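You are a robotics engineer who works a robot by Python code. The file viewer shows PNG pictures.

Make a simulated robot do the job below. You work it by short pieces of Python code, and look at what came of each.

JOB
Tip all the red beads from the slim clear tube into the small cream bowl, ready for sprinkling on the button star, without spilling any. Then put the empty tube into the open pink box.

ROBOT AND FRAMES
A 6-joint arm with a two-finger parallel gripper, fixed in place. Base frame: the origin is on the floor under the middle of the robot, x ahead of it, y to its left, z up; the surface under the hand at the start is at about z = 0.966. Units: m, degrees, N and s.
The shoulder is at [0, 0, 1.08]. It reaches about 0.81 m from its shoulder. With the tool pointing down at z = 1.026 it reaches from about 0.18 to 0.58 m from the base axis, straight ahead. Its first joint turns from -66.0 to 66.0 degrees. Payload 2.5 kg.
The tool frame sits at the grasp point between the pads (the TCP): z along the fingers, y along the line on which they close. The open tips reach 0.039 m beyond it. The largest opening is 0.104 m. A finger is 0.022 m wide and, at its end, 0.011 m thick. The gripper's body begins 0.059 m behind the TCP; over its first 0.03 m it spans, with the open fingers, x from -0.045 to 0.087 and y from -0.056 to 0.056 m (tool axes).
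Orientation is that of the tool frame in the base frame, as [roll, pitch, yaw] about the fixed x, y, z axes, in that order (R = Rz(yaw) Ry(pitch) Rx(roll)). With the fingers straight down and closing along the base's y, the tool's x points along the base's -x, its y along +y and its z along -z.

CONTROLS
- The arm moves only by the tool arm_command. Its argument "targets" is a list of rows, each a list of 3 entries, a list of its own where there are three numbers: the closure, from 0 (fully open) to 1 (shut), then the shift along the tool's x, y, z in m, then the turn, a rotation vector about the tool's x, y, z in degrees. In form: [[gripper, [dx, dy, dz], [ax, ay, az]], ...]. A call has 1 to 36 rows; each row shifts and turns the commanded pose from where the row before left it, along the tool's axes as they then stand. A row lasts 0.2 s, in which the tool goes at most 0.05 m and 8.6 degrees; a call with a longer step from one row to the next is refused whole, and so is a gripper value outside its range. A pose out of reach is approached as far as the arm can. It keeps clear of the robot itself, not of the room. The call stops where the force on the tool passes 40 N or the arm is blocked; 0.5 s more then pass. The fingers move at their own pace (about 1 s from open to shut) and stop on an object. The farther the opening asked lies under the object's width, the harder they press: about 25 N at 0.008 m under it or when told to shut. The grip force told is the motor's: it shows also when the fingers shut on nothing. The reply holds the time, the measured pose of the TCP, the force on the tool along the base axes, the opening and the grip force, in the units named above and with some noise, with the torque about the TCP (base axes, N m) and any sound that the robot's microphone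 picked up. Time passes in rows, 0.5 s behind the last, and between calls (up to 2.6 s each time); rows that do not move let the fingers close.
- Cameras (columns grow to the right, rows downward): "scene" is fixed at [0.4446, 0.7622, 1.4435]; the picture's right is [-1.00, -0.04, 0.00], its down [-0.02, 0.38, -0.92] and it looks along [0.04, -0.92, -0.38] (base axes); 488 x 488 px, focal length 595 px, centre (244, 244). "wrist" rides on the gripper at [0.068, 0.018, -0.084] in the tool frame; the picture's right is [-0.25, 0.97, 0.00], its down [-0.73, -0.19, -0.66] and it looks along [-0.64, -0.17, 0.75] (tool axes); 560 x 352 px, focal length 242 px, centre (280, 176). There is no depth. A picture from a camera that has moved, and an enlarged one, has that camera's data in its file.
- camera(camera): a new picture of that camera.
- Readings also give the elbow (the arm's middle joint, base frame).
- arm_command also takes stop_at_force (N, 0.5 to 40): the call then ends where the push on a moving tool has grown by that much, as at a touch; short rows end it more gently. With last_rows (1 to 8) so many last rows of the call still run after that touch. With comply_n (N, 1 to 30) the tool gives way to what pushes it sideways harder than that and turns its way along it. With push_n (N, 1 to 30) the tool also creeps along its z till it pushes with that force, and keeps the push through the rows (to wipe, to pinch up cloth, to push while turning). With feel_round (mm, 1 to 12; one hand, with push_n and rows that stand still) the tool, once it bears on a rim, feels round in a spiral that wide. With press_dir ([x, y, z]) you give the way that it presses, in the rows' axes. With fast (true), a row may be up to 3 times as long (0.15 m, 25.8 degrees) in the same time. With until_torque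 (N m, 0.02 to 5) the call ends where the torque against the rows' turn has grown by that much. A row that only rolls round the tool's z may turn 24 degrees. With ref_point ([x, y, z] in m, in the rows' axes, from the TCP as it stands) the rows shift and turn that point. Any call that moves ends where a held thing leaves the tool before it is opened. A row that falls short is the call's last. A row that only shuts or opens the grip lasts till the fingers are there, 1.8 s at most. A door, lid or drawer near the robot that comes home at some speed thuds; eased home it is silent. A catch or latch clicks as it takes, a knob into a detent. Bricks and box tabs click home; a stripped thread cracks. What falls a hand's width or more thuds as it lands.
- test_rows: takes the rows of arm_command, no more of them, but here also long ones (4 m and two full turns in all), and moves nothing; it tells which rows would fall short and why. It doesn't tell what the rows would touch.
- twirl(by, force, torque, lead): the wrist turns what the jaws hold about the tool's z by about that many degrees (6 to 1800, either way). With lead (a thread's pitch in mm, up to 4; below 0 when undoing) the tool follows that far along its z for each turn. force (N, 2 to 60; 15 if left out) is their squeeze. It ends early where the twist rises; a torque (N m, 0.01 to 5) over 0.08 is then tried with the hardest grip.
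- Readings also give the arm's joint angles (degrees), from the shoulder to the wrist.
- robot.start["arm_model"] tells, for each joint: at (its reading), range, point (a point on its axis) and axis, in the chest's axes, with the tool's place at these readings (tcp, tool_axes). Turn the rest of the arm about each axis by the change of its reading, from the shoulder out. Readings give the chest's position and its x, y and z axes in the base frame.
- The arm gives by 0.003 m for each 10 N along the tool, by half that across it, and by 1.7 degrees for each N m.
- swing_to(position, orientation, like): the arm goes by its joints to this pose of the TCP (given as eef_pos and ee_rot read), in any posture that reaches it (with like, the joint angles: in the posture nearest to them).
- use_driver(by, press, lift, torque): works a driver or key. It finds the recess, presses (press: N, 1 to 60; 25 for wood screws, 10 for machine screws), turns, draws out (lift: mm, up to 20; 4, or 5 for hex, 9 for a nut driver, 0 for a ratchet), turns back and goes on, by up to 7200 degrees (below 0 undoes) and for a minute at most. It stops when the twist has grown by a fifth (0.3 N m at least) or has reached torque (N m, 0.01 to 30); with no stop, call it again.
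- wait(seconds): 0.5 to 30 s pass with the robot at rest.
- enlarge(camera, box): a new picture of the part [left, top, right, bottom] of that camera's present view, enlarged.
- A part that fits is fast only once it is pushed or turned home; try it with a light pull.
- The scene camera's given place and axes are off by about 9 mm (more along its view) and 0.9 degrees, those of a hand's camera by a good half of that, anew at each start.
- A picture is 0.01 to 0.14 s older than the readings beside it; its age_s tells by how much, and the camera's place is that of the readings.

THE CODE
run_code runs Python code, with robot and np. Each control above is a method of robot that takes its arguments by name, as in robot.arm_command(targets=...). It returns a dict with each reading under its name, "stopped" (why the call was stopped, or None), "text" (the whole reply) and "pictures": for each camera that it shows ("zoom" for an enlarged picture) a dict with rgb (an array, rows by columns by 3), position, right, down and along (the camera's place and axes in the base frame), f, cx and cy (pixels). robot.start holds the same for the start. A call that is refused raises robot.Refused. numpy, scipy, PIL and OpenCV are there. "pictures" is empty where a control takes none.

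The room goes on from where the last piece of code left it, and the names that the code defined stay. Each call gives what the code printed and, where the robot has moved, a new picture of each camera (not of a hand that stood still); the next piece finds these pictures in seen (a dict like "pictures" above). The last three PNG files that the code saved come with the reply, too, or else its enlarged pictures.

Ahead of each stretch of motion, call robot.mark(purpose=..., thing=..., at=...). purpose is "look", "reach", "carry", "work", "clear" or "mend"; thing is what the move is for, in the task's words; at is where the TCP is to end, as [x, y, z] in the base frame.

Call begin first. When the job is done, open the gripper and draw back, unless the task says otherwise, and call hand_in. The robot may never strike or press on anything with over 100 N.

Request:
begin()

```text
The code runs in /workdir/runs/start0.
time_s: 0.0
eef_pos: [0.2593, 0.1338, 1.2758]
ee_rot: [179.9, -0.1, -179.9]
contact_force: [-1.0, -0.3, 0.7]
wrist_torque: [0.0, -0.01, -0.04]
opening: 0.1039
grip_force: 0.0
joint angles: [-27.4, 0.5, 0.0, 79.5, -43.5, 124.5, -16.1]
elbow: [0.0268, 0.0137, 1.4112]
chest position: [0.0005, -0.0008, 1.0799]
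chest axes: [[1.0, 0.0004, 0.0], [-0.0004, 1.0, 0.0], [0.0, 0.0, 1.0]]
at 0 s; pictures: scene, wrist
```

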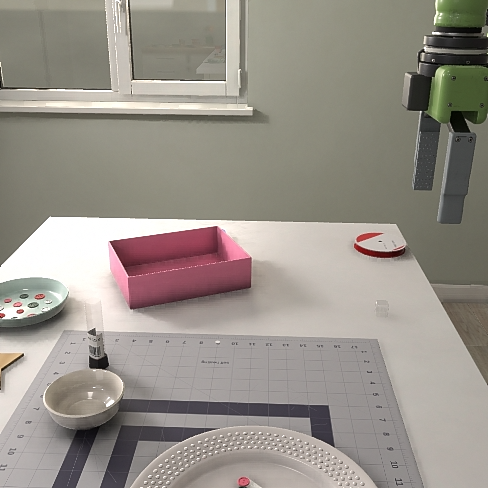

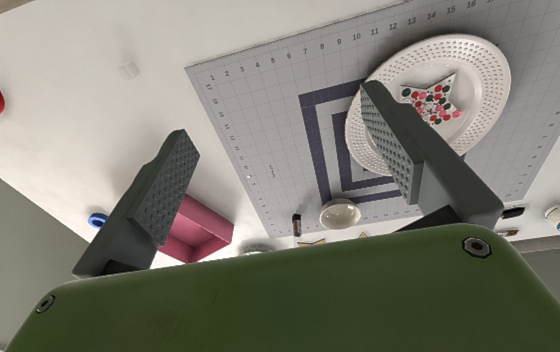

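```python
import json
print({k:v for k,v in robot.start.items() if k not in('pictures',)})
for k,p in robot.start['pictures'].items(): print(k,{a:b for a,b in p.items() if a!='rgb'})
z1=robot.enlarge(camera='scene',box=[30,285,180,435])
z2=robot.enlarge(camera='scene',box=[60,295,140,375])
z3=robot.enlarge(camera='wrist',box=[275,180,375,260])
```

```text
{'stopped': None, 'text': 'time_s: 0.0\neef_pos: [0.2593, 0.1338, 1.2758]\nee_rot: [179.9, -0.1, -179.9]\ncontact_force: [-1.0, -0.3, 0.7]\nwrist_torque: [0.0, -0.01, -0.04]\nopening: 0.1039\ngrip_force: 0.0\njoint angles: [-27.4, 0.5, 0.0, 79.5, -43.5, 124.5, -16.1]\nelbow: [0.0268, 0.0137, 1.4112]\nchest position: [0.0005, -0.0008, 1.0799]\nchest axes: [[1.0, 0.0004, 0.0], [-0.0004, 1.0, 0.0], [0.0, 0.0, 1.0]]', 'time_s': 0.0, 'eef_pos': [0.2593, 0.1338, 1.2758], 'ee_rot': [179.9, -0.1, -179.9], 'contact_force': [-1.0, -0.3, 0.7], 'wrist_torque': [0.0, -0.01, -0.04], 'opening': 0.1039, 'grip_force': 0.0, 'joint angles': [-27.4, 0.5, 0.0, 79.5, -43.5, 124.5, -16.1], 'elbow': [0.0268, 0.0137, 1.4112], 'chest position': [0.0005, -0.0008, 1.0799], 'chest axes': [[1.0, 0.0004, 0.0], [-0.0004, 1.0, 0.0], [0.0, 0.0, 1.0]], 'arm_model': {'at': [-27.35, 0.47, 0.0, 79.45, -43.47, 124.46, -16.15], 'range': [[-64.0, 64.0], [-84.0, 118.0], [0.0, 0.0], [2.0, 147.0], [-164.0, 164.0], [-164.0, 164.0], [-172.0, 172.0]], 'point': [[0.0, 0.0, -0.115], [0.0, 0.0, 0.0], [0.0007, 0.0004, 0.099], [0.0267, 0.0138, 0.3298], [0.098, 0.0507, 0.3718], [0.2586, 0.1338, 0.4039], [0.2586, 0.1338, 0.3399]], 'axis': [[0.0, 0.0, -1.0], [-0.4594, 0.8882, 0.0], [0.0, 0.0, 0.0], [-0.4594, 0.8882, 0.0], [0.8745, 0.4524, 0.1749], [0.2413, 0.8323, -0.4991], [0.0002, 0.0012, -1.0]], 'slides': [False, False, False, False, False, False, False], 'tcp': [0.2586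, 0.134, 0.1954], 'tool_axes': [[-1.0, 0.0003, -0.0002], [0.0003, 1.0, 0.0012], [0.0002, 0.0012, -1.0]]}}
scene {'position': array([0.4446, 0.7622, 1.4435]), 'right': array([-0.9991, -0.0434,  0.    ]), 'down': array([-0.0165,  0.3801, -0.9248]), 'along': array([ 0.0401, -0.9239, -0.3805]), 'f': 594.7, 'cx': 244.0, 'cy': 244.0, 'age_s': 0.033}
wrist {'position': array([0.1898, 0.1515, 1.3576]), 'right': array([2.527e-01, 9.676e-01, 5.000e-04]), 'down': array([ 0.7293, -0.1907,  0.6571]), 'along': array([ 0.6359, -0.1656, -0.7538]), 'f': 242.2, 'cx': 280.0, 'cy': 176.0, 'age_s': 0.039}
at 0 s; pictures: 002_zoom.png, 003_zoom.png, 004_zoom.png
```

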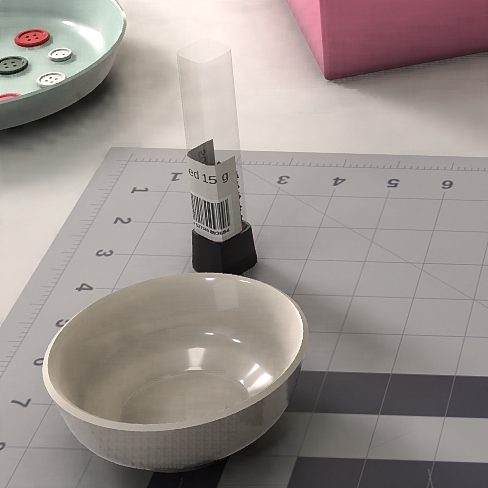

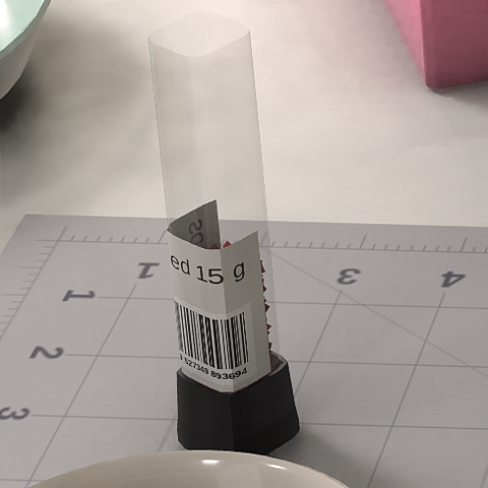

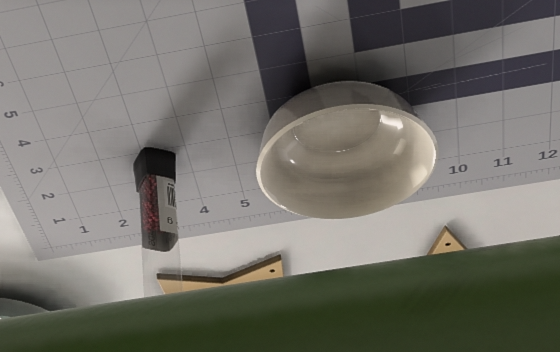

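```python
from PIL import Image
from scipy.spatial.transform import Rotation as Rot
def ray(p,u,v):
    d=np.array(p['along'])+np.array(p['right'])*(u-p['cx'])/p['f']+np.array(p['down'])*(v-p['cy'])/p['f']
    return np.array(p['position']),d/np.linalg.norm(d)
def onz(p,u,v,z):
    o,d=ray(p,u,v); return o+d*(z-o[2])/d[2]
def tri(rs):
    A=np.zeros((3,3));b=np.zeros(3)
    for o,d in rs:
        M=np.eye(3)-np.outer(d,d);A+=M;b+=M@o
    x=np.linalg.solve(A,b)
    return x,[np.linalg.norm(np.cross(x-o,d)) for o,d in rs]
def proj(p,X):
    d=np.array(X)-p['position']; a=d@p['along']
    return np.array([p['cx']+p['f']*(d@p['right'])/a,p['cy']+p['f']*(d@p['down'])/a])
np.set_printoptions(precision=4,suppress=True)
S=robot.start['pictures']['scene'];W=robot.start['pictures']['wrist']
Z1=z1['pictures']['zoom'];Z2=z2['pictures']['zoom'];Z3=z3['pictures']['zoom']
print({a:b for a,b in Z3.items() if a!='rgb'})
print('tube base scene',onz(Z2,240,432,0.968),'wrist',onz(Z3,155,162,0.968))
print(tri([ray(Z2,240,432),ray(Z3,155,162)]))
print('bowl rim centre',tri([ray(Z1,176,352),ray(Z3,347,161)]))
print('mat corner', onz(S,377,339,.967),onz(W,184,68,.967),tri([ray(S,377,339),ray(W,184,68)]))
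print('mat corner2', onz(Z1,111,147,.967),onz(Z3,36,260,.967),tri([ray(Z1,111,147),ray(Z3,36,260)]))
print('cap',onz(S,381,312,.967),onz(W,129,68,.967))
for n,(u,v) in dict(b1=(130,309),b2=(251,287),b3=(111,272)).items(): print(n,onz(S,u,v,.966))
z4=robot.enlarge(camera='scene',box=[95,180,265,350])
z5=robot.enlarge(camera='wrist',box=[120,170,280,290])
z6=robot.enlarge(camera='wrist',box=[280,205,320,245])
```

```text
{'position': array([0.1898, 0.1515, 1.3576]), 'right': array([0.2527, 0.9676, 0.0005]), 'down': array([ 0.7293, -0.1907,  0.6571]), 'along': array([ 0.6359, -0.1656, -0.7538]), 'f': 1065.9, 'cx': 82.0, 'cy': -17.6, 'age_s': 0.039}
tube base scene [0.678  0.0651 0.968 ] wrist [0.66   0.0719 0.968 ]
(array([0.6741, 0.068 , 0.9639]), [np.float64(0.006214212410468535), np.float64(0.006214212410468387)])
bowl rim centre (array([0.6609, 0.1739, 0.996 ]), [np.float64(0.006461298927473377), np.float64(0.006461298927473482)])
mat corner [ 0.2768 -0.0252  0.967 ] [ 0.2683 -0.0216  0.967 ] (array([ 0.2728, -0.0251,  0.9646]), [np.float64(0.0043219676526568725), np.float64(0.004321967652656889)])
mat corner2 [ 0.7594 -0.0302  0.967 ] [ 0.7361 -0.0208  0.967 ] (array([ 0.7558, -0.028 ,  0.9612]), [np.float64(0.007130133051956492), np.float64(0.007130133051956329)])
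cap [ 0.2565 -0.1104  0.967 ] [ 0.2469 -0.1036  0.967 ]
b1 [ 0.6725 -0.1044  0.966 ]
b2 [ 0.4736 -0.1951  0.966 ]
b3 [ 0.7405 -0.2471  0.966 ]
at 0 s; pictures: 005_zoom.png, 006_zoom.png, 007_zoom.png
```

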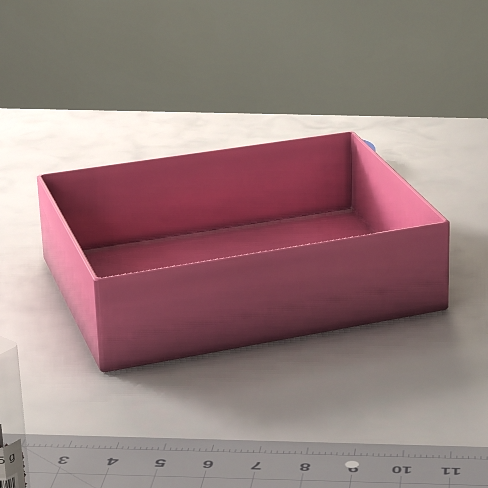

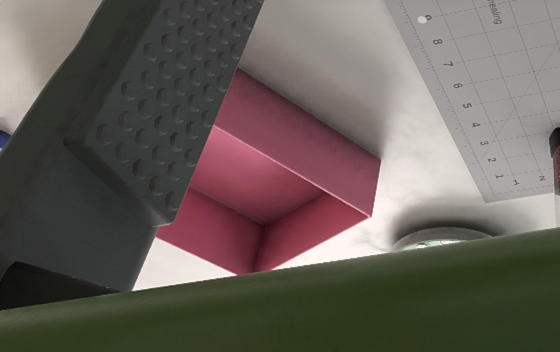

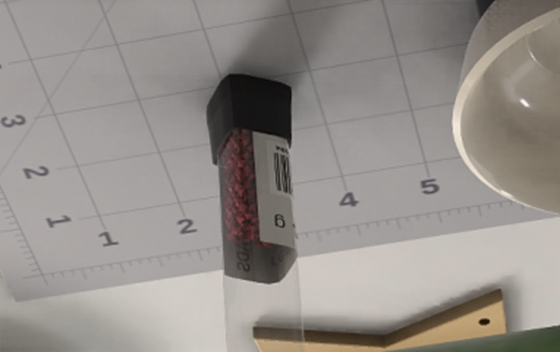

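```python
z7=robot.enlarge(camera='scene',box=[72,290,116,334])
z8=robot.enlarge(camera='scene',box=[74,325,122,373])
z9=robot.enlarge(camera='scene',box=[258,0,488,230])
```

```text
at 0 s; pictures: 008_zoom.png, 009_zoom.png, 010_zoom.png
```

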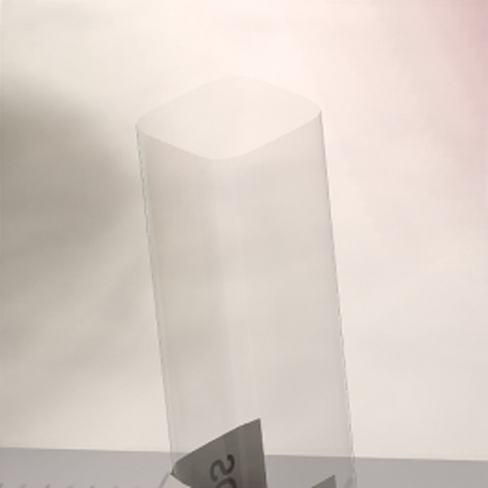

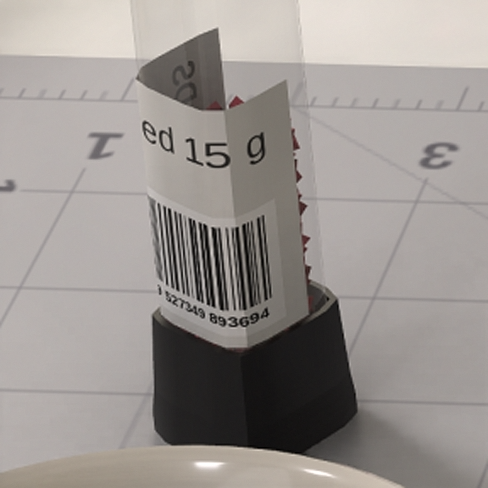

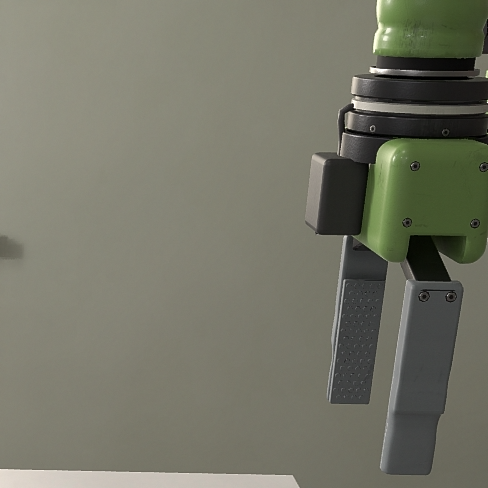

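```python
Z4=z4['pictures']['zoom'];Z5=z5['pictures']['zoom'];Z6=z6['pictures']['zoom'];Z7=z7['pictures']['zoom'];Z8=z8['pictures']['zoom'];Z9=z9['pictures']['zoom']
zt=0.968
print('foot L,R',onz(Z8,153,425,zt),onz(Z8,358,408,zt))
c=(onz(Z8,153,425,zt)+onz(Z8,358,408,zt))/2;print(c)
for z in (1.05,1.055,1.06,1.065,1.07):
    print(z,onz(Z7,229,117,z))
z=1.06
for uv in [(136,126),(215,160),(322,108),(236,75)]: print(onz(Z7,*uv,z))
# straight edges
def ang(p,a,b,z):
    d=onz(p,*b,z)-onz(p,*a,z);return np.degrees(np.arctan2(d[1],d[0])),np.linalg.norm(d)
print(ang(Z7,(146,137),(198,156),z),ang(Z7,(240,156),(312,122),z),ang(Z7,(146,112),(214,80),z),ang(Z7,(256,78),(311,97),z))
print('label',ang(Z8,(140,82),(222,112),1.015),ang(Z8,(230,110),(287,80),1.015),ang(Z8,(138,68),(217,28),1.015))
print('wrist foot',ang(Z6,(230,74),(289,81),zt),ang(Z6,(226,76),(207,106),zt))
# bowl rim
from scipy.optimize import least_squares
rimS=[(43,375),(60,329),(100,297),(150,278),(200,273),(250,279),(290,299),(308,330),(297,365),(260,398),(210,421),(150,432),(100,427),(60,408)]
rimW=[(257,172),(270,138),(300,117),(350,103),(400,110),(428,128),(437,152),(425,182),(390,207),(340,218),(290,212),(266,194)]
def fitc(P):
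    P=np.array(P)[:,:2]
    r=least_squares(lambda x:np.linalg.norm(P-x[:2],axis=1)-x[2],[*P.mean(0),.05]);return r.x,np.std(r.fun)
for z in (.99,.995,1.0,1.005,1.01):
    print(z,fitc([onz(Z1,*q,z) for q in rimS]),fitc([onz(Z3,*q,z) for q in rimW]))
print('box')
for q in [(102,372),(447,308),(45,260)]: print(onz(Z4,*q,.966))
for z in (1.015,1.02,1.025):
    print(z,[onz(Z4,*q,z) for q in [(95,279),(449,221),(352,131),(38,176)]])
print('plate',[onz(W,*q,.985) for q in [(346,130),(400,50),(450,34),(495,45),(511,80),(490,125),(380,175)]])
print(fitc([onz(W,*q,.985) for q in [(346,130),(400,50),(450,34),(495,45),(511,80),(490,125),(380,175)]]))
```

```text
foot L,R [0.6917 0.0682 0.968 ] [0.6646 0.0629 0.968 ]
[0.6781 0.0655 0.968 ]
1.05 [0.6905 0.0257 1.05  ]
1.055 [0.6874 0.0351 1.055 ]
1.06 [0.6843 0.0445 1.06  ]
1.065 [0.6812 0.0538 1.065 ]
1.07 [0.678  0.0632 1.07  ]
[0.6951 0.0473 1.06  ]
[0.6829 0.0556 1.06  ]
[0.6734 0.0416 1.06  ]
[0.6866 0.0333 1.06  ]
(np.float64(149.43405963735557), np.float64(0.009069132694107333)) (np.float64(-125.1028861635221), np.float64(0.011220755964563064)) (np.float64(-124.27338808628343), np.float64(0.010717686441929157)) (np.float64(150.0218638818308), np.float64(0.009546168587834662))
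label (np.float64(151.44610764876566), np.float64(0.015172627121675667)) (np.float64(-124.9336951367643), np.float64(0.009862884144827362)) (np.float64(-125.3822795367601), np.float64(0.013603194625012407))
wrist foot (np.float64(65.0942499103882), np.float64(0.016976555293155185)) (np.float64(-35.199164339995285), np.float64(0.013983162736932196))
0.99 (array([0.6711, 0.1543, 0.0497]), np.float64(0.0005641558236052733)) (array([0.6612, 0.1753, 0.0481]), np.float64(0.00039420109205010127))
0.995 (array([0.6686, 0.161 , 0.0492]), np.float64(0.0005579358034993811)) (array([0.6548, 0.175 , 0.0474]), np.float64(0.0003888392708850947))
1.0 (array([0.6661, 0.1677, 0.0486]), np.float64(0.0005517157833934682)) (array([0.6484, 0.1746, 0.0468]), np.float64(0.00038347744972012964))
1.005 (array([0.6636, 0.1744, 0.0481]), np.float64(0.0005454957632875761)) (array([0.642 , 0.1743, 0.0461]), np.float64(0.0003781156285551478))
1.01 (array([0.6611, 0.1811, 0.0475]), np.float64(0.0005392757431816851)) (array([0.6356, 0.174 , 0.0455]), np.float64(0.0003727538073901267))
box
[ 0.6711 -0.1024  0.966 ]
[ 0.474  -0.1939  0.966 ]
[ 0.7427 -0.2534  0.966 ]
1.015 [array([ 0.6765, -0.1245,  1.015 ]), array([ 0.4738, -0.2175,  1.015 ]), array([ 0.548 , -0.3746,  1.015 ]), array([ 0.75  , -0.2805,  1.015 ])]
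1.02 [array([ 0.6738, -0.1142,  1.02  ]), array([ 0.4734, -0.2061,  1.02  ]), array([ 0.5468, -0.3613,  1.02  ]), array([ 0.7465, -0.2683,  1.02  ])]
1.025 [array([ 0.6711, -0.1038,  1.025 ]), array([ 0.4731, -0.1946,  1.025 ]), array([ 0.5456, -0.3481,  1.025 ]), array([ 0.7429, -0.2561,  1.025 ])]
plate [array([0.43  , 0.2085, 0.985 ]), array([0.3196, 0.292 , 0.985 ]), array([0.316 , 0.3561, 0.985 ]), array([0.3463, 0.4192, 0.985 ]), array([0.4059, 0.4576, 0.985 ]), array([0.4829, 0.4496, 0.985 ]), array([0.553 , 0.2671, 0.985 ])]
(array([0.4409, 0.333 , 0.1274]), np.float64(0.0020460432589794555))
at 0 s; pictures: none, as the robot has not moved
```

```python
AM=robot.start['arm_model'];CH=np.array([0.0005,-0.0005,1.08])
q0=np.array(AM['at']);PT=np.array(AM['point']);AX=np.array(AM['axis']);RG=np.array(AM['range'])
R0=Rot.from_matrix(np.array(AM['tool_axes']).T).as_matrix()
idx=[0,1,3,4,5,6]
def fk(q,full=False):
    R=np.eye(3);t=np.zeros(3);pts=[];axs=[]
    for i in idx:
        pts.append(R@PT[i]+t+CH);a=AX[i]/np.linalg.norm(AX[i]);axs.append(R@a)
        Ri=Rot.from_rotvec(a*np.radians(q[i]-q0[i])).as_matrix()
        t=t+R@(PT[i]-Ri@PT[i]);R=R@Ri
    p=R@np.array(AM['tcp'])+t+CH
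    return (p,R@R0,pts,axs) if full else (p,R@R0)
def ik(p,R,qi):
    def mk(x):
        q=np.zeros(7);q[idx]=x;return q
    def f(x):
        pp,RR=fk(mk(x));return np.r_[(pp-p)*5,Rot.from_matrix(RR@R.T).as_rotvec()]
    r=least_squares(f,np.array(qi)[idx],method='lm');return mk(r.x),np.linalg.norm(r.fun)
def ori(az,inc,roll):
    # roll 0: camera (tool x) on top
    a,i=np.radians([az,inc]);z=np.array([np.cos(a)*np.cos(i),np.sin(a)*np.cos(i),-np.sin(i)])
    x=np.array([np.cos(a)*np.sin(i),np.sin(a)*np.sin(i),np.cos(i)]);y=np.cross(z,x)
    return np.c_[x,y,z]@Rot.from_euler('z',roll,degrees=True).as_matrix()
tube=np.array([0.675,0.067,0.968]);bowl=np.array([0.662,0.172,1.002])
def track(way,q,n=10,pr=True):
    for (pa,oa),(pb,ob) in zip(way[:-1],way[1:]):
        for s in np.linspace(0,1,n+1)[1:]:
            p=np.array(pa)*(1-s)+np.array(pb)*s;o=np.array(oa)*(1-s)+np.array(ob)*s
            q,e=ik(p,ori(*o),q)
            if pr and (abs(s-.5)<1e-6 or s==1): 
                _,_,pts,axs=fk(q,True);print(p,o,q.round(0),round(e,4),'wrist',pts[4].round(3),'j6ax',axs[4].round(2))
    return q
p0=np.array(robot.start['eef_pos'])
for az,azp,azb,sg in((-32,-20,-20,-1),(58,30,25,-1),(-32,-32,-20,1)):
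    print('---',az,sg)
    th=23;g=tube+[0,0,.042]-ori(az,th,0)[:,2]*.02
    m=ori(az,th,0).T@(tube+[0,0,.103]-g)
    way=[(p0,(0,90,180*sg)),(g-ori(az,th,0)[:,2]*.07,(az,th,0)),(g,(az,th,0))]
    for r in (90,180):
        o=(azp,22,r*sg);way.append((bowl+[0,0,.015]-ori(*o)@m,o))
    way.append(([.6,-.05,1.13],((azp+azb)/2,50,180*sg)))
    way.append(([.62,-.22,1.0],(azb,70,180*sg)))
    track(way,q0)
# gripper shape in tool coords from the scene picture
def ony(p,u,v,y):
    o,d=ray(p,u,v); return o+d*(y-o[1])/d[1]
for n,uv,dy in [('near tip',(405,473),.063),('near top',(437,283),.066),('far tip',(348,403),-.052),('far pad top',(364,281),-.052),('green low L',(385,260),.045),('green top L',(392,142),.045),('dark low',(318,234),.02),('dark top',(325,155),.02),('flange L',(351,85),0),('green wrist L',(374,45),0)]:
    print(n,R0.T@(ony(Z9,*uv,p0[1]+dy)-p0))
```

```text
--- -32 -1
[0.432  0.1224 1.1605] [-16.   56.5 -90. ] [-26.  11.   0.  98. -44.  56. 132.] 0.0 wrist [0.321 0.154 1.334] j6ax [-0.02  0.67 -0.74]
[0.6047 0.1109 1.0452] [-32.  23.   0.] [ -26.   48.    0.   81. -107.   60.  287.] 0.0 wrist [0.442 0.213 1.127] j6ax [-0.02 -0.29 -0.96]
[0.6321 0.0938 1.0315] [-32.  23.   0.] [ -23.   53.    0.   76. -107.   57.  286.] 0.0 wrist [0.469 0.196 1.113] j6ax [-0.01 -0.28 -0.96]
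[0.6594 0.0768 1.0178] [-32.  23.   0.] [ -20.   57.    0.   69. -106.   54.  284.] 0.0 wrist [0.497 0.178 1.099] j6ax [ 0.   -0.25 -0.97]
[0.6528 0.0974 1.0167] [-26.   22.5 -45. ] [ -21.   55.    0.   74. -112.   50.  246.] 0.0 wrist [0.48  0.182 1.096] j6ax [ 0.   -0.35 -0.94]
[0.6461 0.118  1.0156] [-20.  22. -90.] [ -22.   53.    0.   79. -119.   47.  208.] 0.0 wrist [0.464 0.184 1.094] j6ax [ 0.03 -0.44 -0.9 ]
[0.6656 0.1408 1.0416] [ -20.   22. -135.] [ -23.   55.    0.   69. -108.   46.  150.] 0.0 wrist [0.484 0.207 1.12 ] j6ax [ 0.07 -0.26 -0.96]
[0.6851 0.1636 1.0676] [ -20.   22. -180.] [-25.  58.   0.  56. -96.  48.  89.] 0.0 wrist [0.503 0.23  1.146] j6ax [ 0.14 -0.04 -0.99]
[0.6426 0.0568 1.0988] [ -20.   36. -180.] [-13.  42.   0.  73. -69.  36.  68.] 0.0 wrist [0.484 0.114 1.221] j6ax [ 0.05  0.33 -0.94]
[ 0.6  -0.05  1.13] [ -20.   50. -180.] [  0.  34.   0.  72. -32.  43.  21.] 0.0 wrist [ 0.474 -0.004  1.29 ] j6ax [ 0.36  0.73 -0.58]
[ 0.61  -0.135  1.065] [ -20.   60. -180.] [ 11.  45.   0.  61. -20.  52.  -1.] 0.0 wrist [ 0.512 -0.099  1.246] j6ax [ 0.55  0.72 -0.42]
[ 0.62 -0.22  1.  ] [ -20.   70. -180.] [ 19.  67.   0.  26. -23.  79. -22.] 0.0 wrist [ 0.553 -0.196  1.196] j6ax [ 0.72  0.59 -0.36]
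--- 58 -1
[0.4452 0.0653 1.1605] [ 29.   56.5 -90. ] [ -2.   9.   0. 101.  10.  49.  37.] 0.0 wrist [0.345 0.01  1.334] j6ax [ 0.49  0.87 -0.03]
[ 0.6311 -0.0033  1.0452] [58. 23.  0.] [17. 60.  0. 56. 52. 80. 47.] 0.0 wrist [ 0.529 -0.166  1.127] j6ax [0.87 0.29 0.39]
[0.6482 0.0241 1.0315] [58. 23.  0.] [14. 63.  0. 52. 53. 77. 50.] 0.0 wrist [ 0.546 -0.139  1.113] j6ax [0.85 0.32 0.42]
[0.6652 0.0514 1.0178] [58. 23.  0.] [11. 67.  0. 46. 54. 74. 54.] 0.0 wrist [ 0.564 -0.111  1.099] j6ax [0.82 0.35 0.45]
[0.6792 0.0883 1.0167] [ 44.   22.5 -45. ] [ 5. 60.  0. 62. 77. 51.  7.] 0.0 wrist [ 0.541 -0.046  1.097] j6ax [0.89 0.12 0.44]
[0.6932 0.1251 1.0156] [ 30.  22. -90.] [ -3.  58.   0.  69. 107.  32. -47.] 0.0 wrist [0.526 0.028 1.094] j6ax [ 0.91 -0.2   0.36]
[0.6882 0.1547 1.0416] [  30.   22. -135.] [ -6.  55.   0.  70. 107.  28. -88.] 0.0 wrist [0.521 0.058 1.12 ] j6ax [ 0.9  -0.16  0.4 ]
[0.6833 0.1843 1.0676] [  30.   22. -180.] [ -10.   52.    0.   69.  105.   23. -126.] 0.0 wrist [0.516 0.088 1.146] j6ax [ 0.88 -0.08  0.46]
[0.6416 0.0671 1.0988] [  28.75   36.   -180.  ] [  2.  41.   0.  74.  52.  33. -84.] 0.0 wrist [ 0.494 -0.014  1.221] j6ax [0.75 0.52 0.4 ]
[ 0.6  -0.05  1.13] [  27.5   50.  -180. ] [ 13.  38.   0.  65.  18.  58. -72.] 0.0 wrist [ 0.481 -0.112  1.29 ] j6ax [0.72 0.68 0.15]
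[ 0.61  -0.135  1.065] [  26.25   60.   -180.  ] [ 19.  52.   0.  48.   4.  71. -74.] 0.0 wrist [ 0.517 -0.181  1.246] j6ax [ 0.76  0.65 -0.02]
[ 0.62 -0.22  1.  ] [  25.   70. -180.] [ 24.  75.   0.  11. -13.  95. -78.] 0.0585 wrist [ 0.54  -0.243  1.192] j6ax [ 0.82  0.56 -0.16]
--- -32 1
[0.432  0.1224 1.1605] [-16.   56.5  90. ] [-26.  11.   0.  98. -44.  56. -48.] 0.0 wrist [0.321 0.154 1.334] j6ax [-0.02  0.67 -0.74]
[0.6047 0.1109 1.0452] [-32.  23.   0.] [ -26.   48.    0.   81. -107.   60.  -73.] 0.0 wrist [0.442 0.213 1.127] j6ax [-0.02 -0.29 -0.96]
[0.6321 0.0938 1.0315] [-32.  23.   0.] [ -23.   53.    0.   76. -107.   57.  -74.] 0.0 wrist [0.469 0.196 1.113] j6ax [-0.01 -0.28 -0.96]
[0.6594 0.0768 1.0178] [-32.  23.   0.] [ -20.   57.    0.   69. -106.   54.  -76.] 0.0 wrist [0.497 0.178 1.099] j6ax [ 0.   -0.25 -0.97]
[0.6771 0.1472 1.0167] [-32.   22.5  45. ] [-26.  67.   0.  48. -96.  62. -47.] 0.0 wrist [0.514 0.249 1.096] j6ax [ 0.13 -0.04 -0.99]
[0.6948 0.2177 1.0156] [-32.  22.  90.] [-31.  84.   0.  11. -88.  71. -26.] 0.0632 wrist [0.518 0.308 1.092] j6ax [ 0.35  0.25 -0.9 ]
[0.6888 0.1884 1.0416] [-32.  22. 135.] [-29.  85.   0.   3. -85.  76.  10.] 0.0 wrist [0.525 0.291 1.12 ] j6ax [ 0.43  0.32 -0.84]
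[0.6829 0.159  1.0676] [-32.  22. 180.] [-27.  92.   0. -18. -82.  82.  38.] 0.0 wrist [0.519 0.261 1.146] j6ax [ 0.58  0.44 -0.68]
[0.6414 0.0545 1.0988] [-29.  36. 180.] [-15.  95.   0. -46. -68. 106.  -1.] 0.0 wrist [0.494 0.136 1.221] j6ax [ 0.78  0.55 -0.28]
[ 0.6  -0.05  1.13] [-26.  50. 180.] [ -1.  88.   0. -49. -65. 130. -30.] 0.0 wrist [0.48  0.009 1.29 ] j6ax [ 0.92  0.39 -0.1 ]
[ 0.61  -0.135  1.065] [-23.  60. 180.] [ 10.  90.   0. -39. -50. 124. -33.] 0.0 wrist [ 0.514 -0.094  1.246] j6ax [ 0.89  0.41 -0.2 ]
[ 0.62 -0.22  1.  ] [-20.  70. 180.] [ 19.  81.   0.  -5. -31. 101. -31.] 0.0 wrist [ 0.553 -0.196  1.196] j6ax [ 0.81  0.5  -0.32]
near tip [-0.0051  0.063   0.0388]
near top [-0.0037  0.0661 -0.0516]
far tip [-0.005  -0.052   0.0399]
far pad top [-0.0042 -0.052  -0.0281]
green low L [-0.0217  0.0451 -0.0576]
green top L [-0.025   0.0451 -0.1093]
dark low [-0.0474  0.0201 -0.0649]
dark top [-0.048   0.0201 -0.1009]
flange L [-0.0348  0.0002 -0.1304]
green wrist L [-0.0263  0.0002 -0.1479]
at 0 s; pictures: none, as the robot has not moved
```

```python
from scipy.spatial.transform import Slerp
def pose(r): return np.array(r['eef_pos']),Rot.from_euler('xyz',r['ee_rot'],degrees=True).as_matrix()
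cmd=list(pose(robot.start))
def rows_of(P,G,start=None):
    p,R=start if start is not None else cmd;rows=[]
    if np.isscalar(G): G=[G]*len(P)
    for (pn,Rn),g in zip(P,G):
        rows.append([float(g),(R.T@(pn-p)).tolist(),np.degrees(Rot.from_matrix(R.T@Rn).as_rotvec()).tolist()]);p,R=pn,Rn
    return rows
def stats(rows): return len(rows),max(np.linalg.norm(r[1]) for r in rows),max(np.linalg.norm(r[2]) for r in rows)
def go(P,G,**k):
    global cmd,last
    r=robot.arm_command(targets=rows_of(P,G),**k);last=r
    pm,Rm=pose(r)
    cmd=[P[-1][0].copy(),P[-1][1].copy()] if not r['stopped'] else [pm,Rm]
    print(r['text']);print('stopped',r['stopped'],'err',pm-P[-1][0],np.degrees(Rot.from_matrix(Rm@P[-1][1].T).as_rotvec()))
    return r
def ease(n,a=.3):
    t=(np.arange(n)+.5)/n;v=np.minimum(1,np.minimum(t,1-t)/a);v=np.sin(v*np.pi/2);return np.cumsum(v)/v.sum()
def bez(C,s):
    C=[np.array(c,float) for c in C]
    while len(C)>1: C=[a*(1-s)+b*s for a,b in zip(C[:-1],C[1:])]
    return C[0]
def path(C,Ra,Rb,n,a=.3):
    sl=Slerp([0,1],Rot.from_matrix([Ra,Rb]))
    return [(bez(C,s),sl(min(s,1)).as_matrix()) for s in ease(n,a)]
def joints(P,q,every=2):
    for i,(p,R) in enumerate(P):
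        q,e=ik(p,R,q)
        if i%every==0 or i==len(P)-1: print(i,p.round(3),q.round(0),round(e,4),'wrist',(p-R[:,2]*.2085).round(3))
    return q
TH=22;Rg=ori(58,TH,0)
g=tube+[0,0,.043]-Rg[:,2]*.02
pre=g-Rg[:,2]*.075
P=path([cmd[0],pre-Rg[:,2]*.05+[-.07,0,.05],pre],cmd[1],Rg,22)
G=np.linspace(0,.45,23)[1:]
print(stats(rows_of(P,G)));joints(P,q0)
print(robot.test_rows(targets=rows_of(P,G))['text'])
```

```text
(22, np.float64(0.03528469207476327), np.float64(7.698533175510515))
0 [0.263 0.131 1.274] [-26.   1.   0.  79. -43. 124. -16.] 0.0 wrist [0.264 0.129 1.482]
2 [0.291 0.113 1.257] [-18.   4.   0.  80. -36. 120. -16.] 0.0 wrist [0.299 0.097 1.465]
4 [0.339 0.083 1.229] [ -7.  11.   0.  78. -26. 116. -15.] 0.0 wrist [0.356 0.041 1.432]
6 [0.393 0.053 1.196] [  3.  21.   0.  73. -17. 114. -12.] 0.0 wrist [ 0.413 -0.021  1.39 ]
8 [0.444 0.027 1.166] [ 10.  31.   0.  65.  -9. 114.  -7.] 0.0 wrist [ 0.459 -0.077  1.346]
10 [0.489 0.008 1.138] [ 14.  41.   0.  58.  -0. 114.   1.] 0.0 wrist [ 0.493 -0.123  1.3  ]
12 [ 0.529 -0.005  1.113] [ 17.  49.   0.  51.  10. 112.  12.] 0.0 wrist [ 0.515 -0.158  1.255]
14 [ 0.565 -0.013  1.09 ] [ 19.  55.   0.  48.  21. 105.  24.] 0.0 wrist [ 0.527 -0.179  1.211]
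16 [ 0.595 -0.015  1.07 ] [19. 59.  0. 49. 33. 96. 34.] 0.0 wrist [ 0.531 -0.185  1.171]
18 [ 0.616 -0.012  1.055] [19. 60.  0. 53. 45. 87. 42.] 0.0 wrist [ 0.529 -0.18   1.142]
20 [ 0.627 -0.008  1.048] [18. 60.  0. 56. 51. 82. 45.] 0.0 wrist [ 0.526 -0.173  1.127]
21 [ 0.628 -0.008  1.047] [18. 60.  0. 57. 52. 81. 46.] 0.0 wrist [ 0.526 -0.172  1.125]
every row is in reach
at 0 s; pictures: scene, wrist
```

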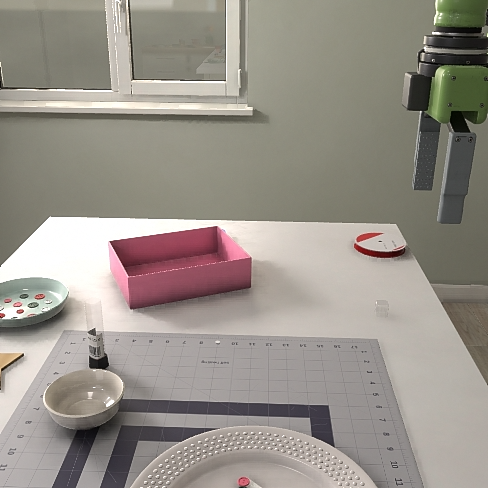

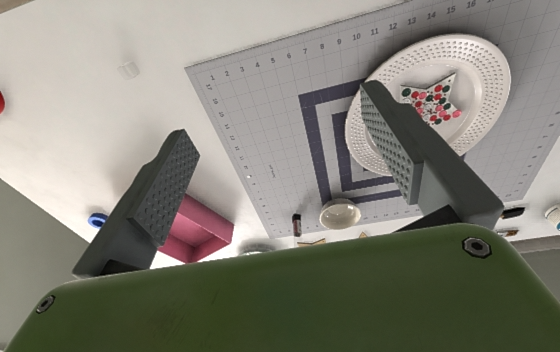

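```python
pre=g-Rg[:,2]*.08+[0,0,.015]
P=path([cmd[0],pre-Rg[:,2]*.05+[-.07,0,.05],pre],cmd[1],Rg,22)
robot.mark(purpose='reach',thing='slim clear tube',at=g.tolist())
r=go(P,G)
```

```text
time_s: 5.2
eef_pos: [0.6249, -0.0128, 1.0641]
ee_rot: [179.9, -67.9, 58.0]
contact_force: [-0.5, -0.9, -0.1]
wrist_torque: [0.05, 0.02, -0.01]
opening: 0.0563
grip_force: 0.2
joint angles: [18.6, 58.2, 0.0, 56.6, 51.1, 82.0, 47.1]
elbow: [0.2789, -0.096, 1.2335]
joints allow a turn about the tool's z of: [120.0, -220.0]
chest position: [0.0005, -0.0008, 1.0799]
chest axes: [[1.0, 0.0, 0.0], [0.0, 1.0, 0.0], [0.0, 0.0, 1.0]]
stopped None err [-0.001  -0.0012  0.0006] [-0.1047  0.0212 -0.0927]
at 5 s; pictures: scene, wrist
```

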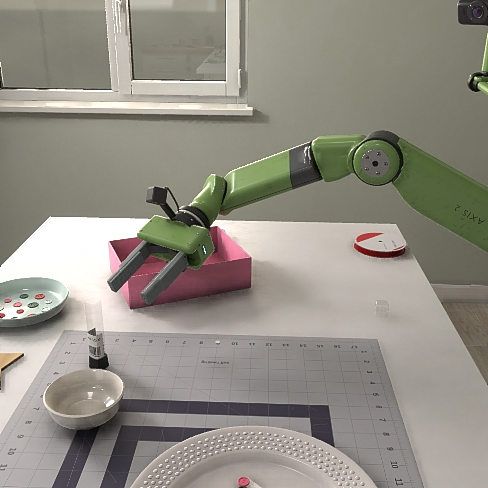

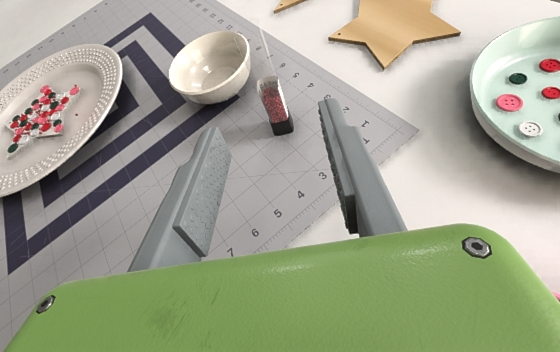

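```python
S1=seen['scene'];W1=seen['wrist'];pose1=pose(r)
print({a:b for a,b in W1.items() if a!='rgb'})
A1=robot.enlarge(camera='wrist',box=[150,10,360,142])['pictures']['zoom']
A2=robot.enlarge(camera='scene',box=[95,160,255,320])['pictures']['zoom']
A3=robot.enlarge(camera='wrist',box=[225,70,337,140])['pictures']['zoom']
```

```text
{'position': array([ 0.6129, -0.0671,  1.1572]), 'right': array([ 0.7692, -0.5952, -0.2323]), 'down': array([-0.6302, -0.6464, -0.4301]), 'along': array([ 0.1059,  0.4773, -0.8724]), 'f': 242.2, 'cx': 280.0, 'cy': 176.0, 'age_s': 0.047}
at 5 s; pictures: 015_zoom.png, 016_zoom.png, 017_zoom.png
```

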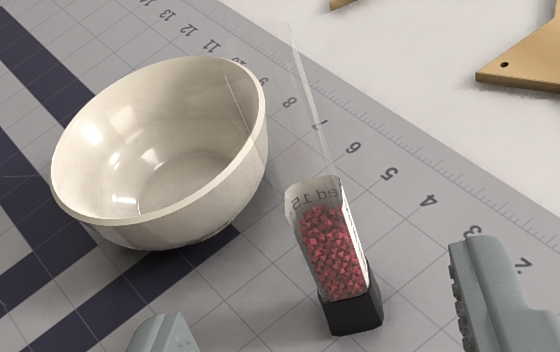

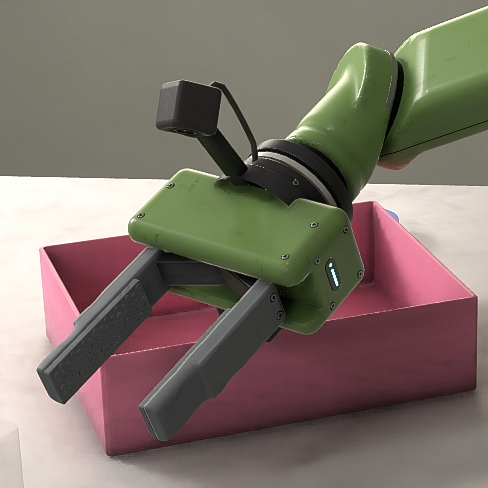

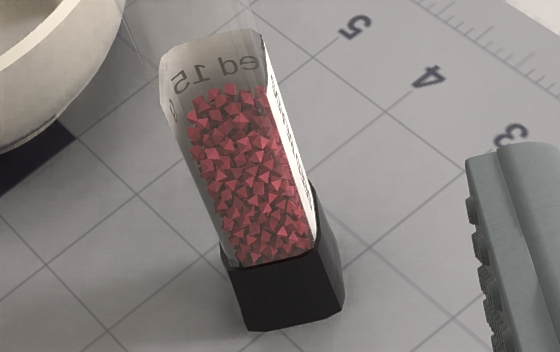

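```python
import cv2
def mosaic(cam,Wd,Hd,k=3):
    tw,th=Wd/k,Hd/k;out=[]
    for i in range(k):
        for j in range(k):
            out.append(robot.enlarge(camera=cam,box=[j*tw,i*th,(j+1)*tw,(i+1)*th])['pictures']['zoom'])
    big=np.vstack([np.hstack([out[i*k+j]['rgb'] for j in range(k)]) for i in range(k)])
    d=dict(out[0]);d['rgb']=big;return d
MW1=mosaic('wrist',560,352,4);MS1=mosaic('scene',488,488,4)
print(MW1['rgb'].shape,MW1['f'],MW1['cx'],MW1['cy'],MS1['rgb'].shape,MS1['f'],MS1['cx'])
def ortho(p,z,x0=.25,x1=.85,y0=-.08,y1=.42,res=.0005):
    X,Y=np.meshgrid(np.arange(x0,x1,res),np.arange(y1,y0,-res))
    d=np.stack([X,Y,np.full_like(X,z)],-1)-p['position'];a=d@p['along']
    u=p['cx']+p['f']*(d@p['right'])/a-.5;v=p['cy']+p['f']*(d@p['down'])/a-.5
    return cv2.remap(np.ascontiguousarray(p['rgb']),u.astype('f4'),v.astype('f4'),cv2.INTER_LINEAR)
Image.fromarray(MW1['rgb']).save('mw1.png')
O=[ortho(p,.967) for p in (MS1,W,MW1)]
Image.fromarray(np.vstack([np.hstack(O[:2]),np.hstack([O[2],ortho(Z3,.967)])])).resize((1800,1500)).save('o.png')
```

```text
(1408, 2240, 3) 969.0 1120.0 704.0 (1952, 1952, 3) 2378.9 976.0
at 5 s; pictures: o.png
```

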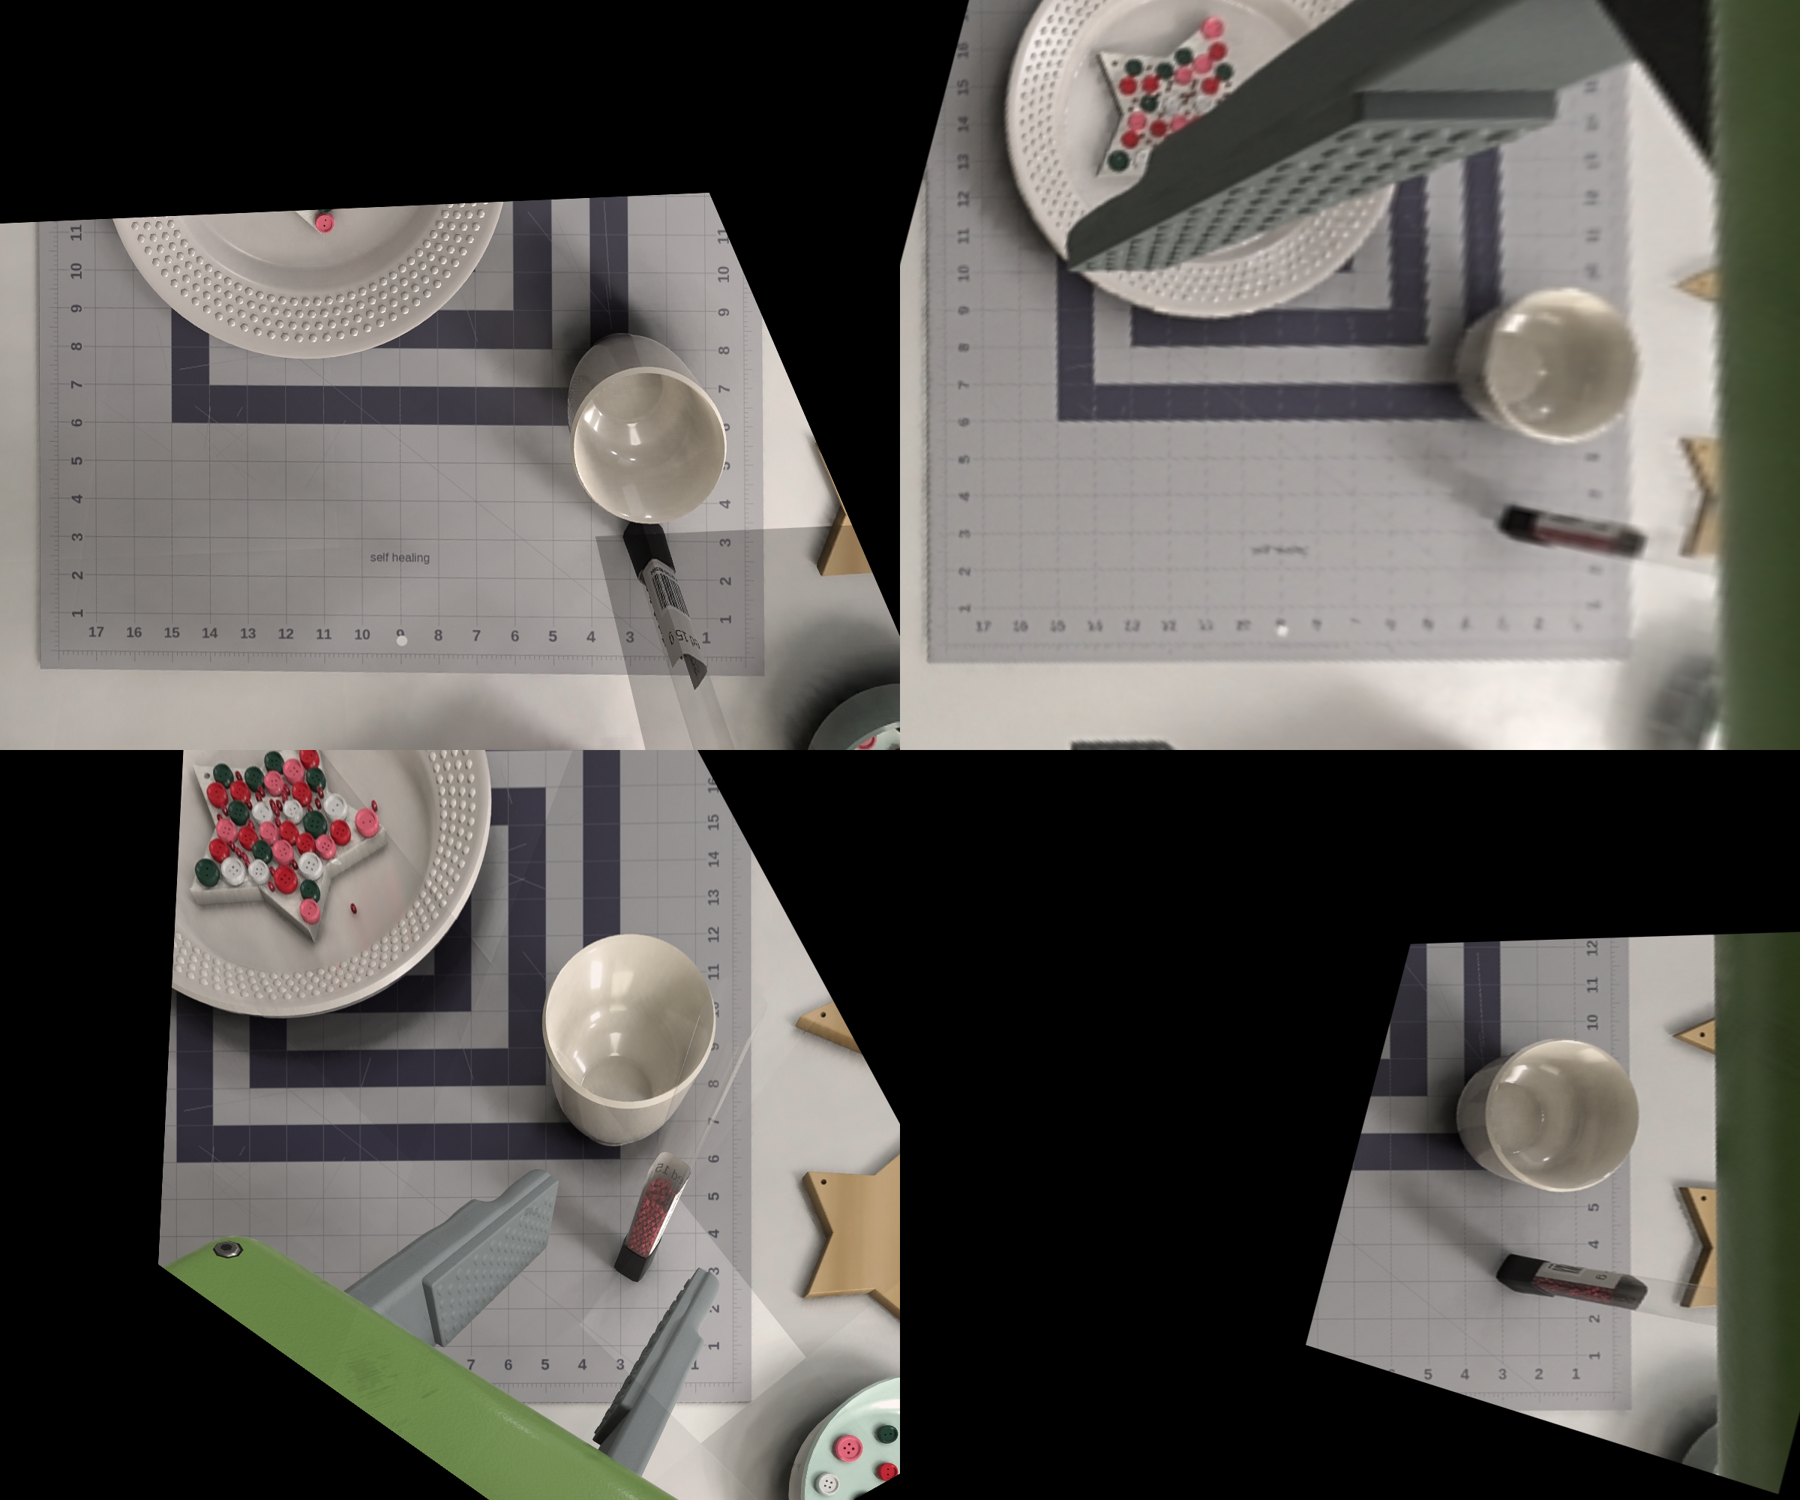

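```python
def o2w(u,v): return np.array([.25+u/1500,.42-v/1500,.967])
pose0=pose(robot.start)
gs={(15,6):(172,422),(14,7):(209.5,385),(5,8):(552,349),(6,9):(513.5,310),(18.5,-.5):(40.5,668),(-.5,-.5):(764,676)}
gw0={(15,6):(158,420),(14,7):(194.5,383),(13,8):(231,346),(5,8):(527,346),(6,9):(490,309),(18.5,-.5):(28,662),(-.5,-.5):(731,660)}
gw1={(15,6):(177,412),(14,7):(213,375),(13,8):(250,338),(6,9):(508,298),(5,16):(545.5,37.5),(3,6):(620,409),(-.5,-.5):(751,651),(7,10):(471,261)}
def corr(p,d):
    B=np.c_[p['right'],p['down'],p['along']];Bn=B@Rot.from_rotvec(d[3:]).as_matrix()
    q=dict(p);q['position']=p['position']+B@d[:3];q['right'],q['down'],q['along']=Bn.T;return q
def gridpt(m,i,j):
    c,s=np.cos(m[3]),np.sin(m[3]);a,b=-i*.0254*m[4],j*.0254*m[4]
    return np.array([m[0]+c*a-s*b,m[1]+s*a+c*b,m[2]])
def res(x):
    ds,dw,m,sc=x[:6],x[6:12],x[12:17],x[17:20];o=[]
    for p,d,gg,s in((S,ds,gs,.4),(W,dw,gw0,.5),(W1,dw,gw1,.6)):
        pc=corr(p,d)
        for ij,uv in gg.items(): o+=list((proj(pc,gridpt(m,*ij))-proj(p,o2w(*uv)))/s)
    # two screws on the body, symmetric about the tool's y=0
    for sg,uw,us in((1,(477,246.5),(141,215)),(-1,(45,304),(285,257))):
        X=pose1[0]+pose1[1]@(sc*[1,sg,1])
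        o+=list((proj(corr(W1,dw),X)-uw)/2);o+=list((proj(corr(A2,ds),X)-us)/2)
    o+=list(ds[:3]/.007)+list(ds[3:]/.01)+list(dw[:3]/.004)+list(dw[3:]/.007)+[(m[4]-1)/.002,(m[2]-.968)/.003]
    return np.array(o)
x0=np.r_[np.zeros(12),.74,-.005,.968,0,1,.025,.048,-.066]
sol=least_squares(res,x0,x_scale='jac');x=sol.x;print(x,np.sqrt(np.mean(sol.fun**2)));print(sol.fun.round(1))
DS,DW,MAT=x[:6],x[6:12],x[12:17];zm=MAT[2]
cs=lambda p:corr(p,DS);cw=lambda p:corr(p,DW)
print('foot scene',(onz(cs(Z8),153,425,zm)+onz(cs(Z8),358,408,zm))/2)
a,b=onz(cw(A3),249,331,zm),onz(cw(A3),343,312,zm);print('foot front edge',a,b,(a+b)/2,np.degrees(np.arctan2(*(b-a)[1::-1])),np.linalg.norm(b-a))
rimA=[(51,178),(65,133),(100,96),(150,66),(200,56),(240,63),(263,88),(266,120),(250,160),(215,196),(170,218),(120,226),(80,220),(57,202)]
for z in (1.0,1.003,1.006,1.009):
    print(z,fitc([onz(cs(Z1),*q,z) for q in rimS])[0],fitc([onz(cw(Z3),*q,z) for q in rimW])[0],fitc([onz(cw(A1),*q,z) for q in rimA])[0])
for z in (1.068,1.07,1.072,1.074): print(z,onz(cs(Z7),229,117,z))
B1=robot.enlarge(camera='wrist',box=[205,5,317,75])['pictures']['zoom']
```

```text
[-0.0028  0.0009 -0.0061 -0.0026  0.008  -0.005   0.004   0.0037 -0.0075
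 -0.0038 -0.001   0.0048  0.7399 -0.0093  0.9661 -0.0024  0.9989  0.0225
  0.0472 -0.0678] 0.427004169775482
[ 0.  -0.3 -0.3  0.4 -0.   0.3 -0.1 -0.3  0.3 -0.3 -0.1  0.3 -0.3 -0.3
 -0.  -0.   0.1  0.2  0.3 -0.1  0.3 -0.1 -0.1  0.2  0.1 -0.2 -0.5  0.5
  0.1 -0.2 -0.2 -0.2  0.4 -0.1 -0.2 -0.3  0.3  0.1 -0.2  0.3  0.3  0.
 -0.1 -0.   0.1  0.1  0.  -0.1  0.5 -0.3 -0.4  0.1 -0.9 -0.3  0.8 -0.5
  1.   0.9 -1.9 -0.5 -0.1  0.7 -0.6 -0.6]
foot scene [0.6732 0.0713 0.9661]
foot front edge [0.6596 0.0699 0.9661] [0.6756 0.0591 0.9661] [0.6676 0.0645 0.9661] -33.964094548092454 0.01936069255172382
1.0 [0.6611 0.1756 0.0483] [0.662  0.1782 0.0482] [0.6606 0.1804 0.0491]
1.003 [0.6597 0.1796 0.048 ] [0.6581 0.178  0.0478] [0.6597 0.1757 0.0482]
1.006 [0.6582 0.1836 0.0476] [0.6542 0.1779 0.0474] [0.6589 0.1709 0.0473]
1.009 [0.6568 0.1876 0.0473] [0.6503 0.1777 0.047 ] [0.658  0.1661 0.0464]
1.068 [0.6739 0.0686 1.068 ]
1.07 [0.6727 0.0723 1.07  ]
1.072 [0.6715 0.076  1.072 ]
1.074 [0.6703 0.0797 1.074 ]
at 5 s; pictures: 050_zoom.png
```

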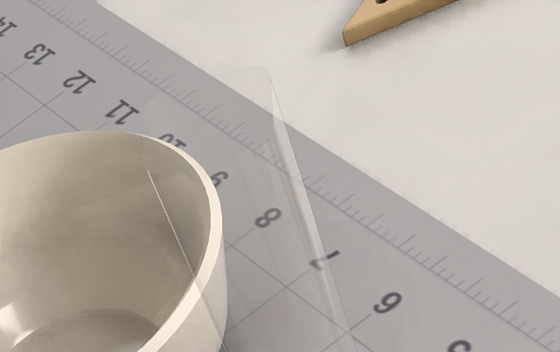

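```python
def T(ps,v): return ps[0]+ps[1]@np.array(v)
def Ti(ps,X): return ps[1].T@(np.array(X)-ps[0])
for v in [(.011,-.052,.039),(-.011,-.052,.039),(.011,.052,.039),(.011,.063,.039)]: print(v,proj(cw(W),T(pose0,v)),proj(W,T(pose0,v)))
F1=robot.enlarge(camera='wrist',box=[160,90,440,266])['pictures']['zoom']
for n,uw,us in [('right tip top inner',(319,101),(49,372)),('left tip top inner',(218,128),(139,408)),('right pad rear top',(347,199),(140,279))]:
    X,e=tri([ray(cw(W1),*uw),ray(cs(A2),*us)]);print(n,Ti(pose1,X),e)
tube=np.array([.673,.0725,.966]);bowl=np.array([.660,.178,1.0017])
print(Ti(pose1,tube+[0,0,.043]))
for z in (1.022,1.025,1.028):
    print(z,[onz(cs(Z4),*q,z) for q in [(95,279),(449,221),(352,131),(38,176)]])
for q in [(102,372),(447,308),(45,260)]: print(onz(cs(Z4),*q,.965))
print(tri([ray(cs(Z4),95,279),ray(cw(Z5),371,216)]),tri([ray(cs(Z4),102,372),ray(cw(Z5),381,158)]))
```

```text
(0.011, -0.052, 0.039) [186.7749 130.9107] [188.7973 135.371 ]
(-0.011, -0.052, 0.039) [203.4386 158.7553] [205.9115 164.274 ]
(0.011, 0.052, 0.039) [361.7896  86.9234] [374.8285  90.2962]
(0.011, 0.063, 0.039) [383.1289  81.5601] [397.659   84.7644]
right tip top inner [0.0096 0.0295 0.0305] [np.float64(8.320995319589649e-05), np.float64(8.320995319605184e-05)]
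left tip top inner [ 0.0081 -0.029   0.0314] [np.float64(6.785948455015672e-06), np.float64(6.785948455148901e-06)]
right pad rear top [ 0.0087  0.0296 -0.0393] [np.float64(0.00016402910180517133), np.float64(0.00016402910180503939)]
[-0.0142 -0.0046  0.1114]
1.022 [array([ 0.666 , -0.0997,  1.022 ]), array([ 0.4672, -0.1926,  1.022 ]), array([ 0.539 , -0.3449,  1.022 ]), array([ 0.7365, -0.2505,  1.022 ])]
1.025 [array([ 0.6645, -0.0936,  1.025 ]), array([ 0.467 , -0.1858,  1.025 ]), array([ 0.5383, -0.337 ,  1.025 ]), array([ 0.7344, -0.2433,  1.025 ])]
1.028 [array([ 0.6629, -0.0874,  1.028 ]), array([ 0.4669, -0.179 ,  1.028 ]), array([ 0.5377, -0.3291,  1.028 ]), array([ 0.7324, -0.2361,  1.028 ])]
[ 0.6646 -0.0944  0.965 ]
[ 0.4676 -0.1872  0.965 ]
[ 0.7346 -0.2435  0.965 ]
(array([ 0.6649, -0.0958,  1.0236]), [np.float64(0.00036501627367316086), np.float64(0.0003650162736731948)]) (array([ 0.6645, -0.0955,  0.9635]), [np.float64(0.0008358629532244777), np.float64(0.0008358629532246198)])
at 5 s; pictures: 051_zoom.png
```

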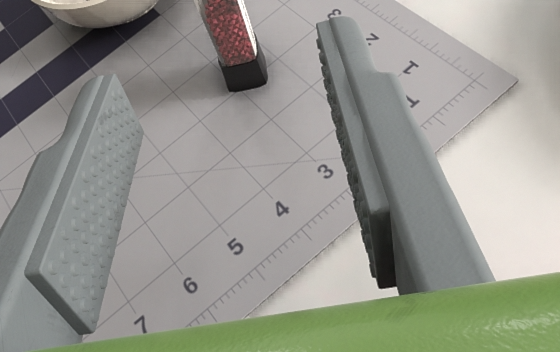

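```python
Rg=ori(57,TH,0);HG=.042
g=tube+[0,0,HG]-Rg[:,2]*.005
gc=g+[.0007,.0007,0]
P=path([cmd[0],gc-Rg[:,2]*.05,gc],cmd[1],Rg,9,.4)
G=np.linspace(.45,.62,10)[1:]
robot.mark(purpose='reach',thing='slim clear tube',at=g.tolist())
r=go(P,G);pose2=pose(r)
C1=robot.enlarge(camera='wrist',box=[120,0,400,176])['pictures']['zoom']
C2=robot.enlarge(camera='wrist',box=[180,100,380,226])['pictures']['zoom']
C3=robot.enlarge(camera='scene',box=[30,230,240,440])['pictures']['zoom']
```

```text
time_s: 7.4
eef_pos: [0.6721, 0.0689, 1.0104]
ee_rot: [-179.9, -67.9, 57.0]
contact_force: [0.4, -0.1, -0.6]
wrist_torque: [0.0, 0.03, 0.04]
opening: 0.04
grip_force: 0.1
joint angles: [9.3, 68.4, 0.0, 46.1, 57.8, 71.1, 53.8]
elbow: [0.3114, -0.0479, 1.1764]
joints allow a turn about the tool's z of: [120.0, -220.0]
chest position: [0.0005, -0.0008, 1.0799]
chest axes: [[1.0, 0.0, 0.0], [0.0, 1.0, 0.0], [0.0, 0.0, 1.0]]
stopped None err [ 0.0009 -0.0004  0.0005] [-0.0634  0.0859  0.0927]
at 7 s; pictures: scene, wrist, 053_zoom.png, 054_zoom.png, 055_zoom.png
```

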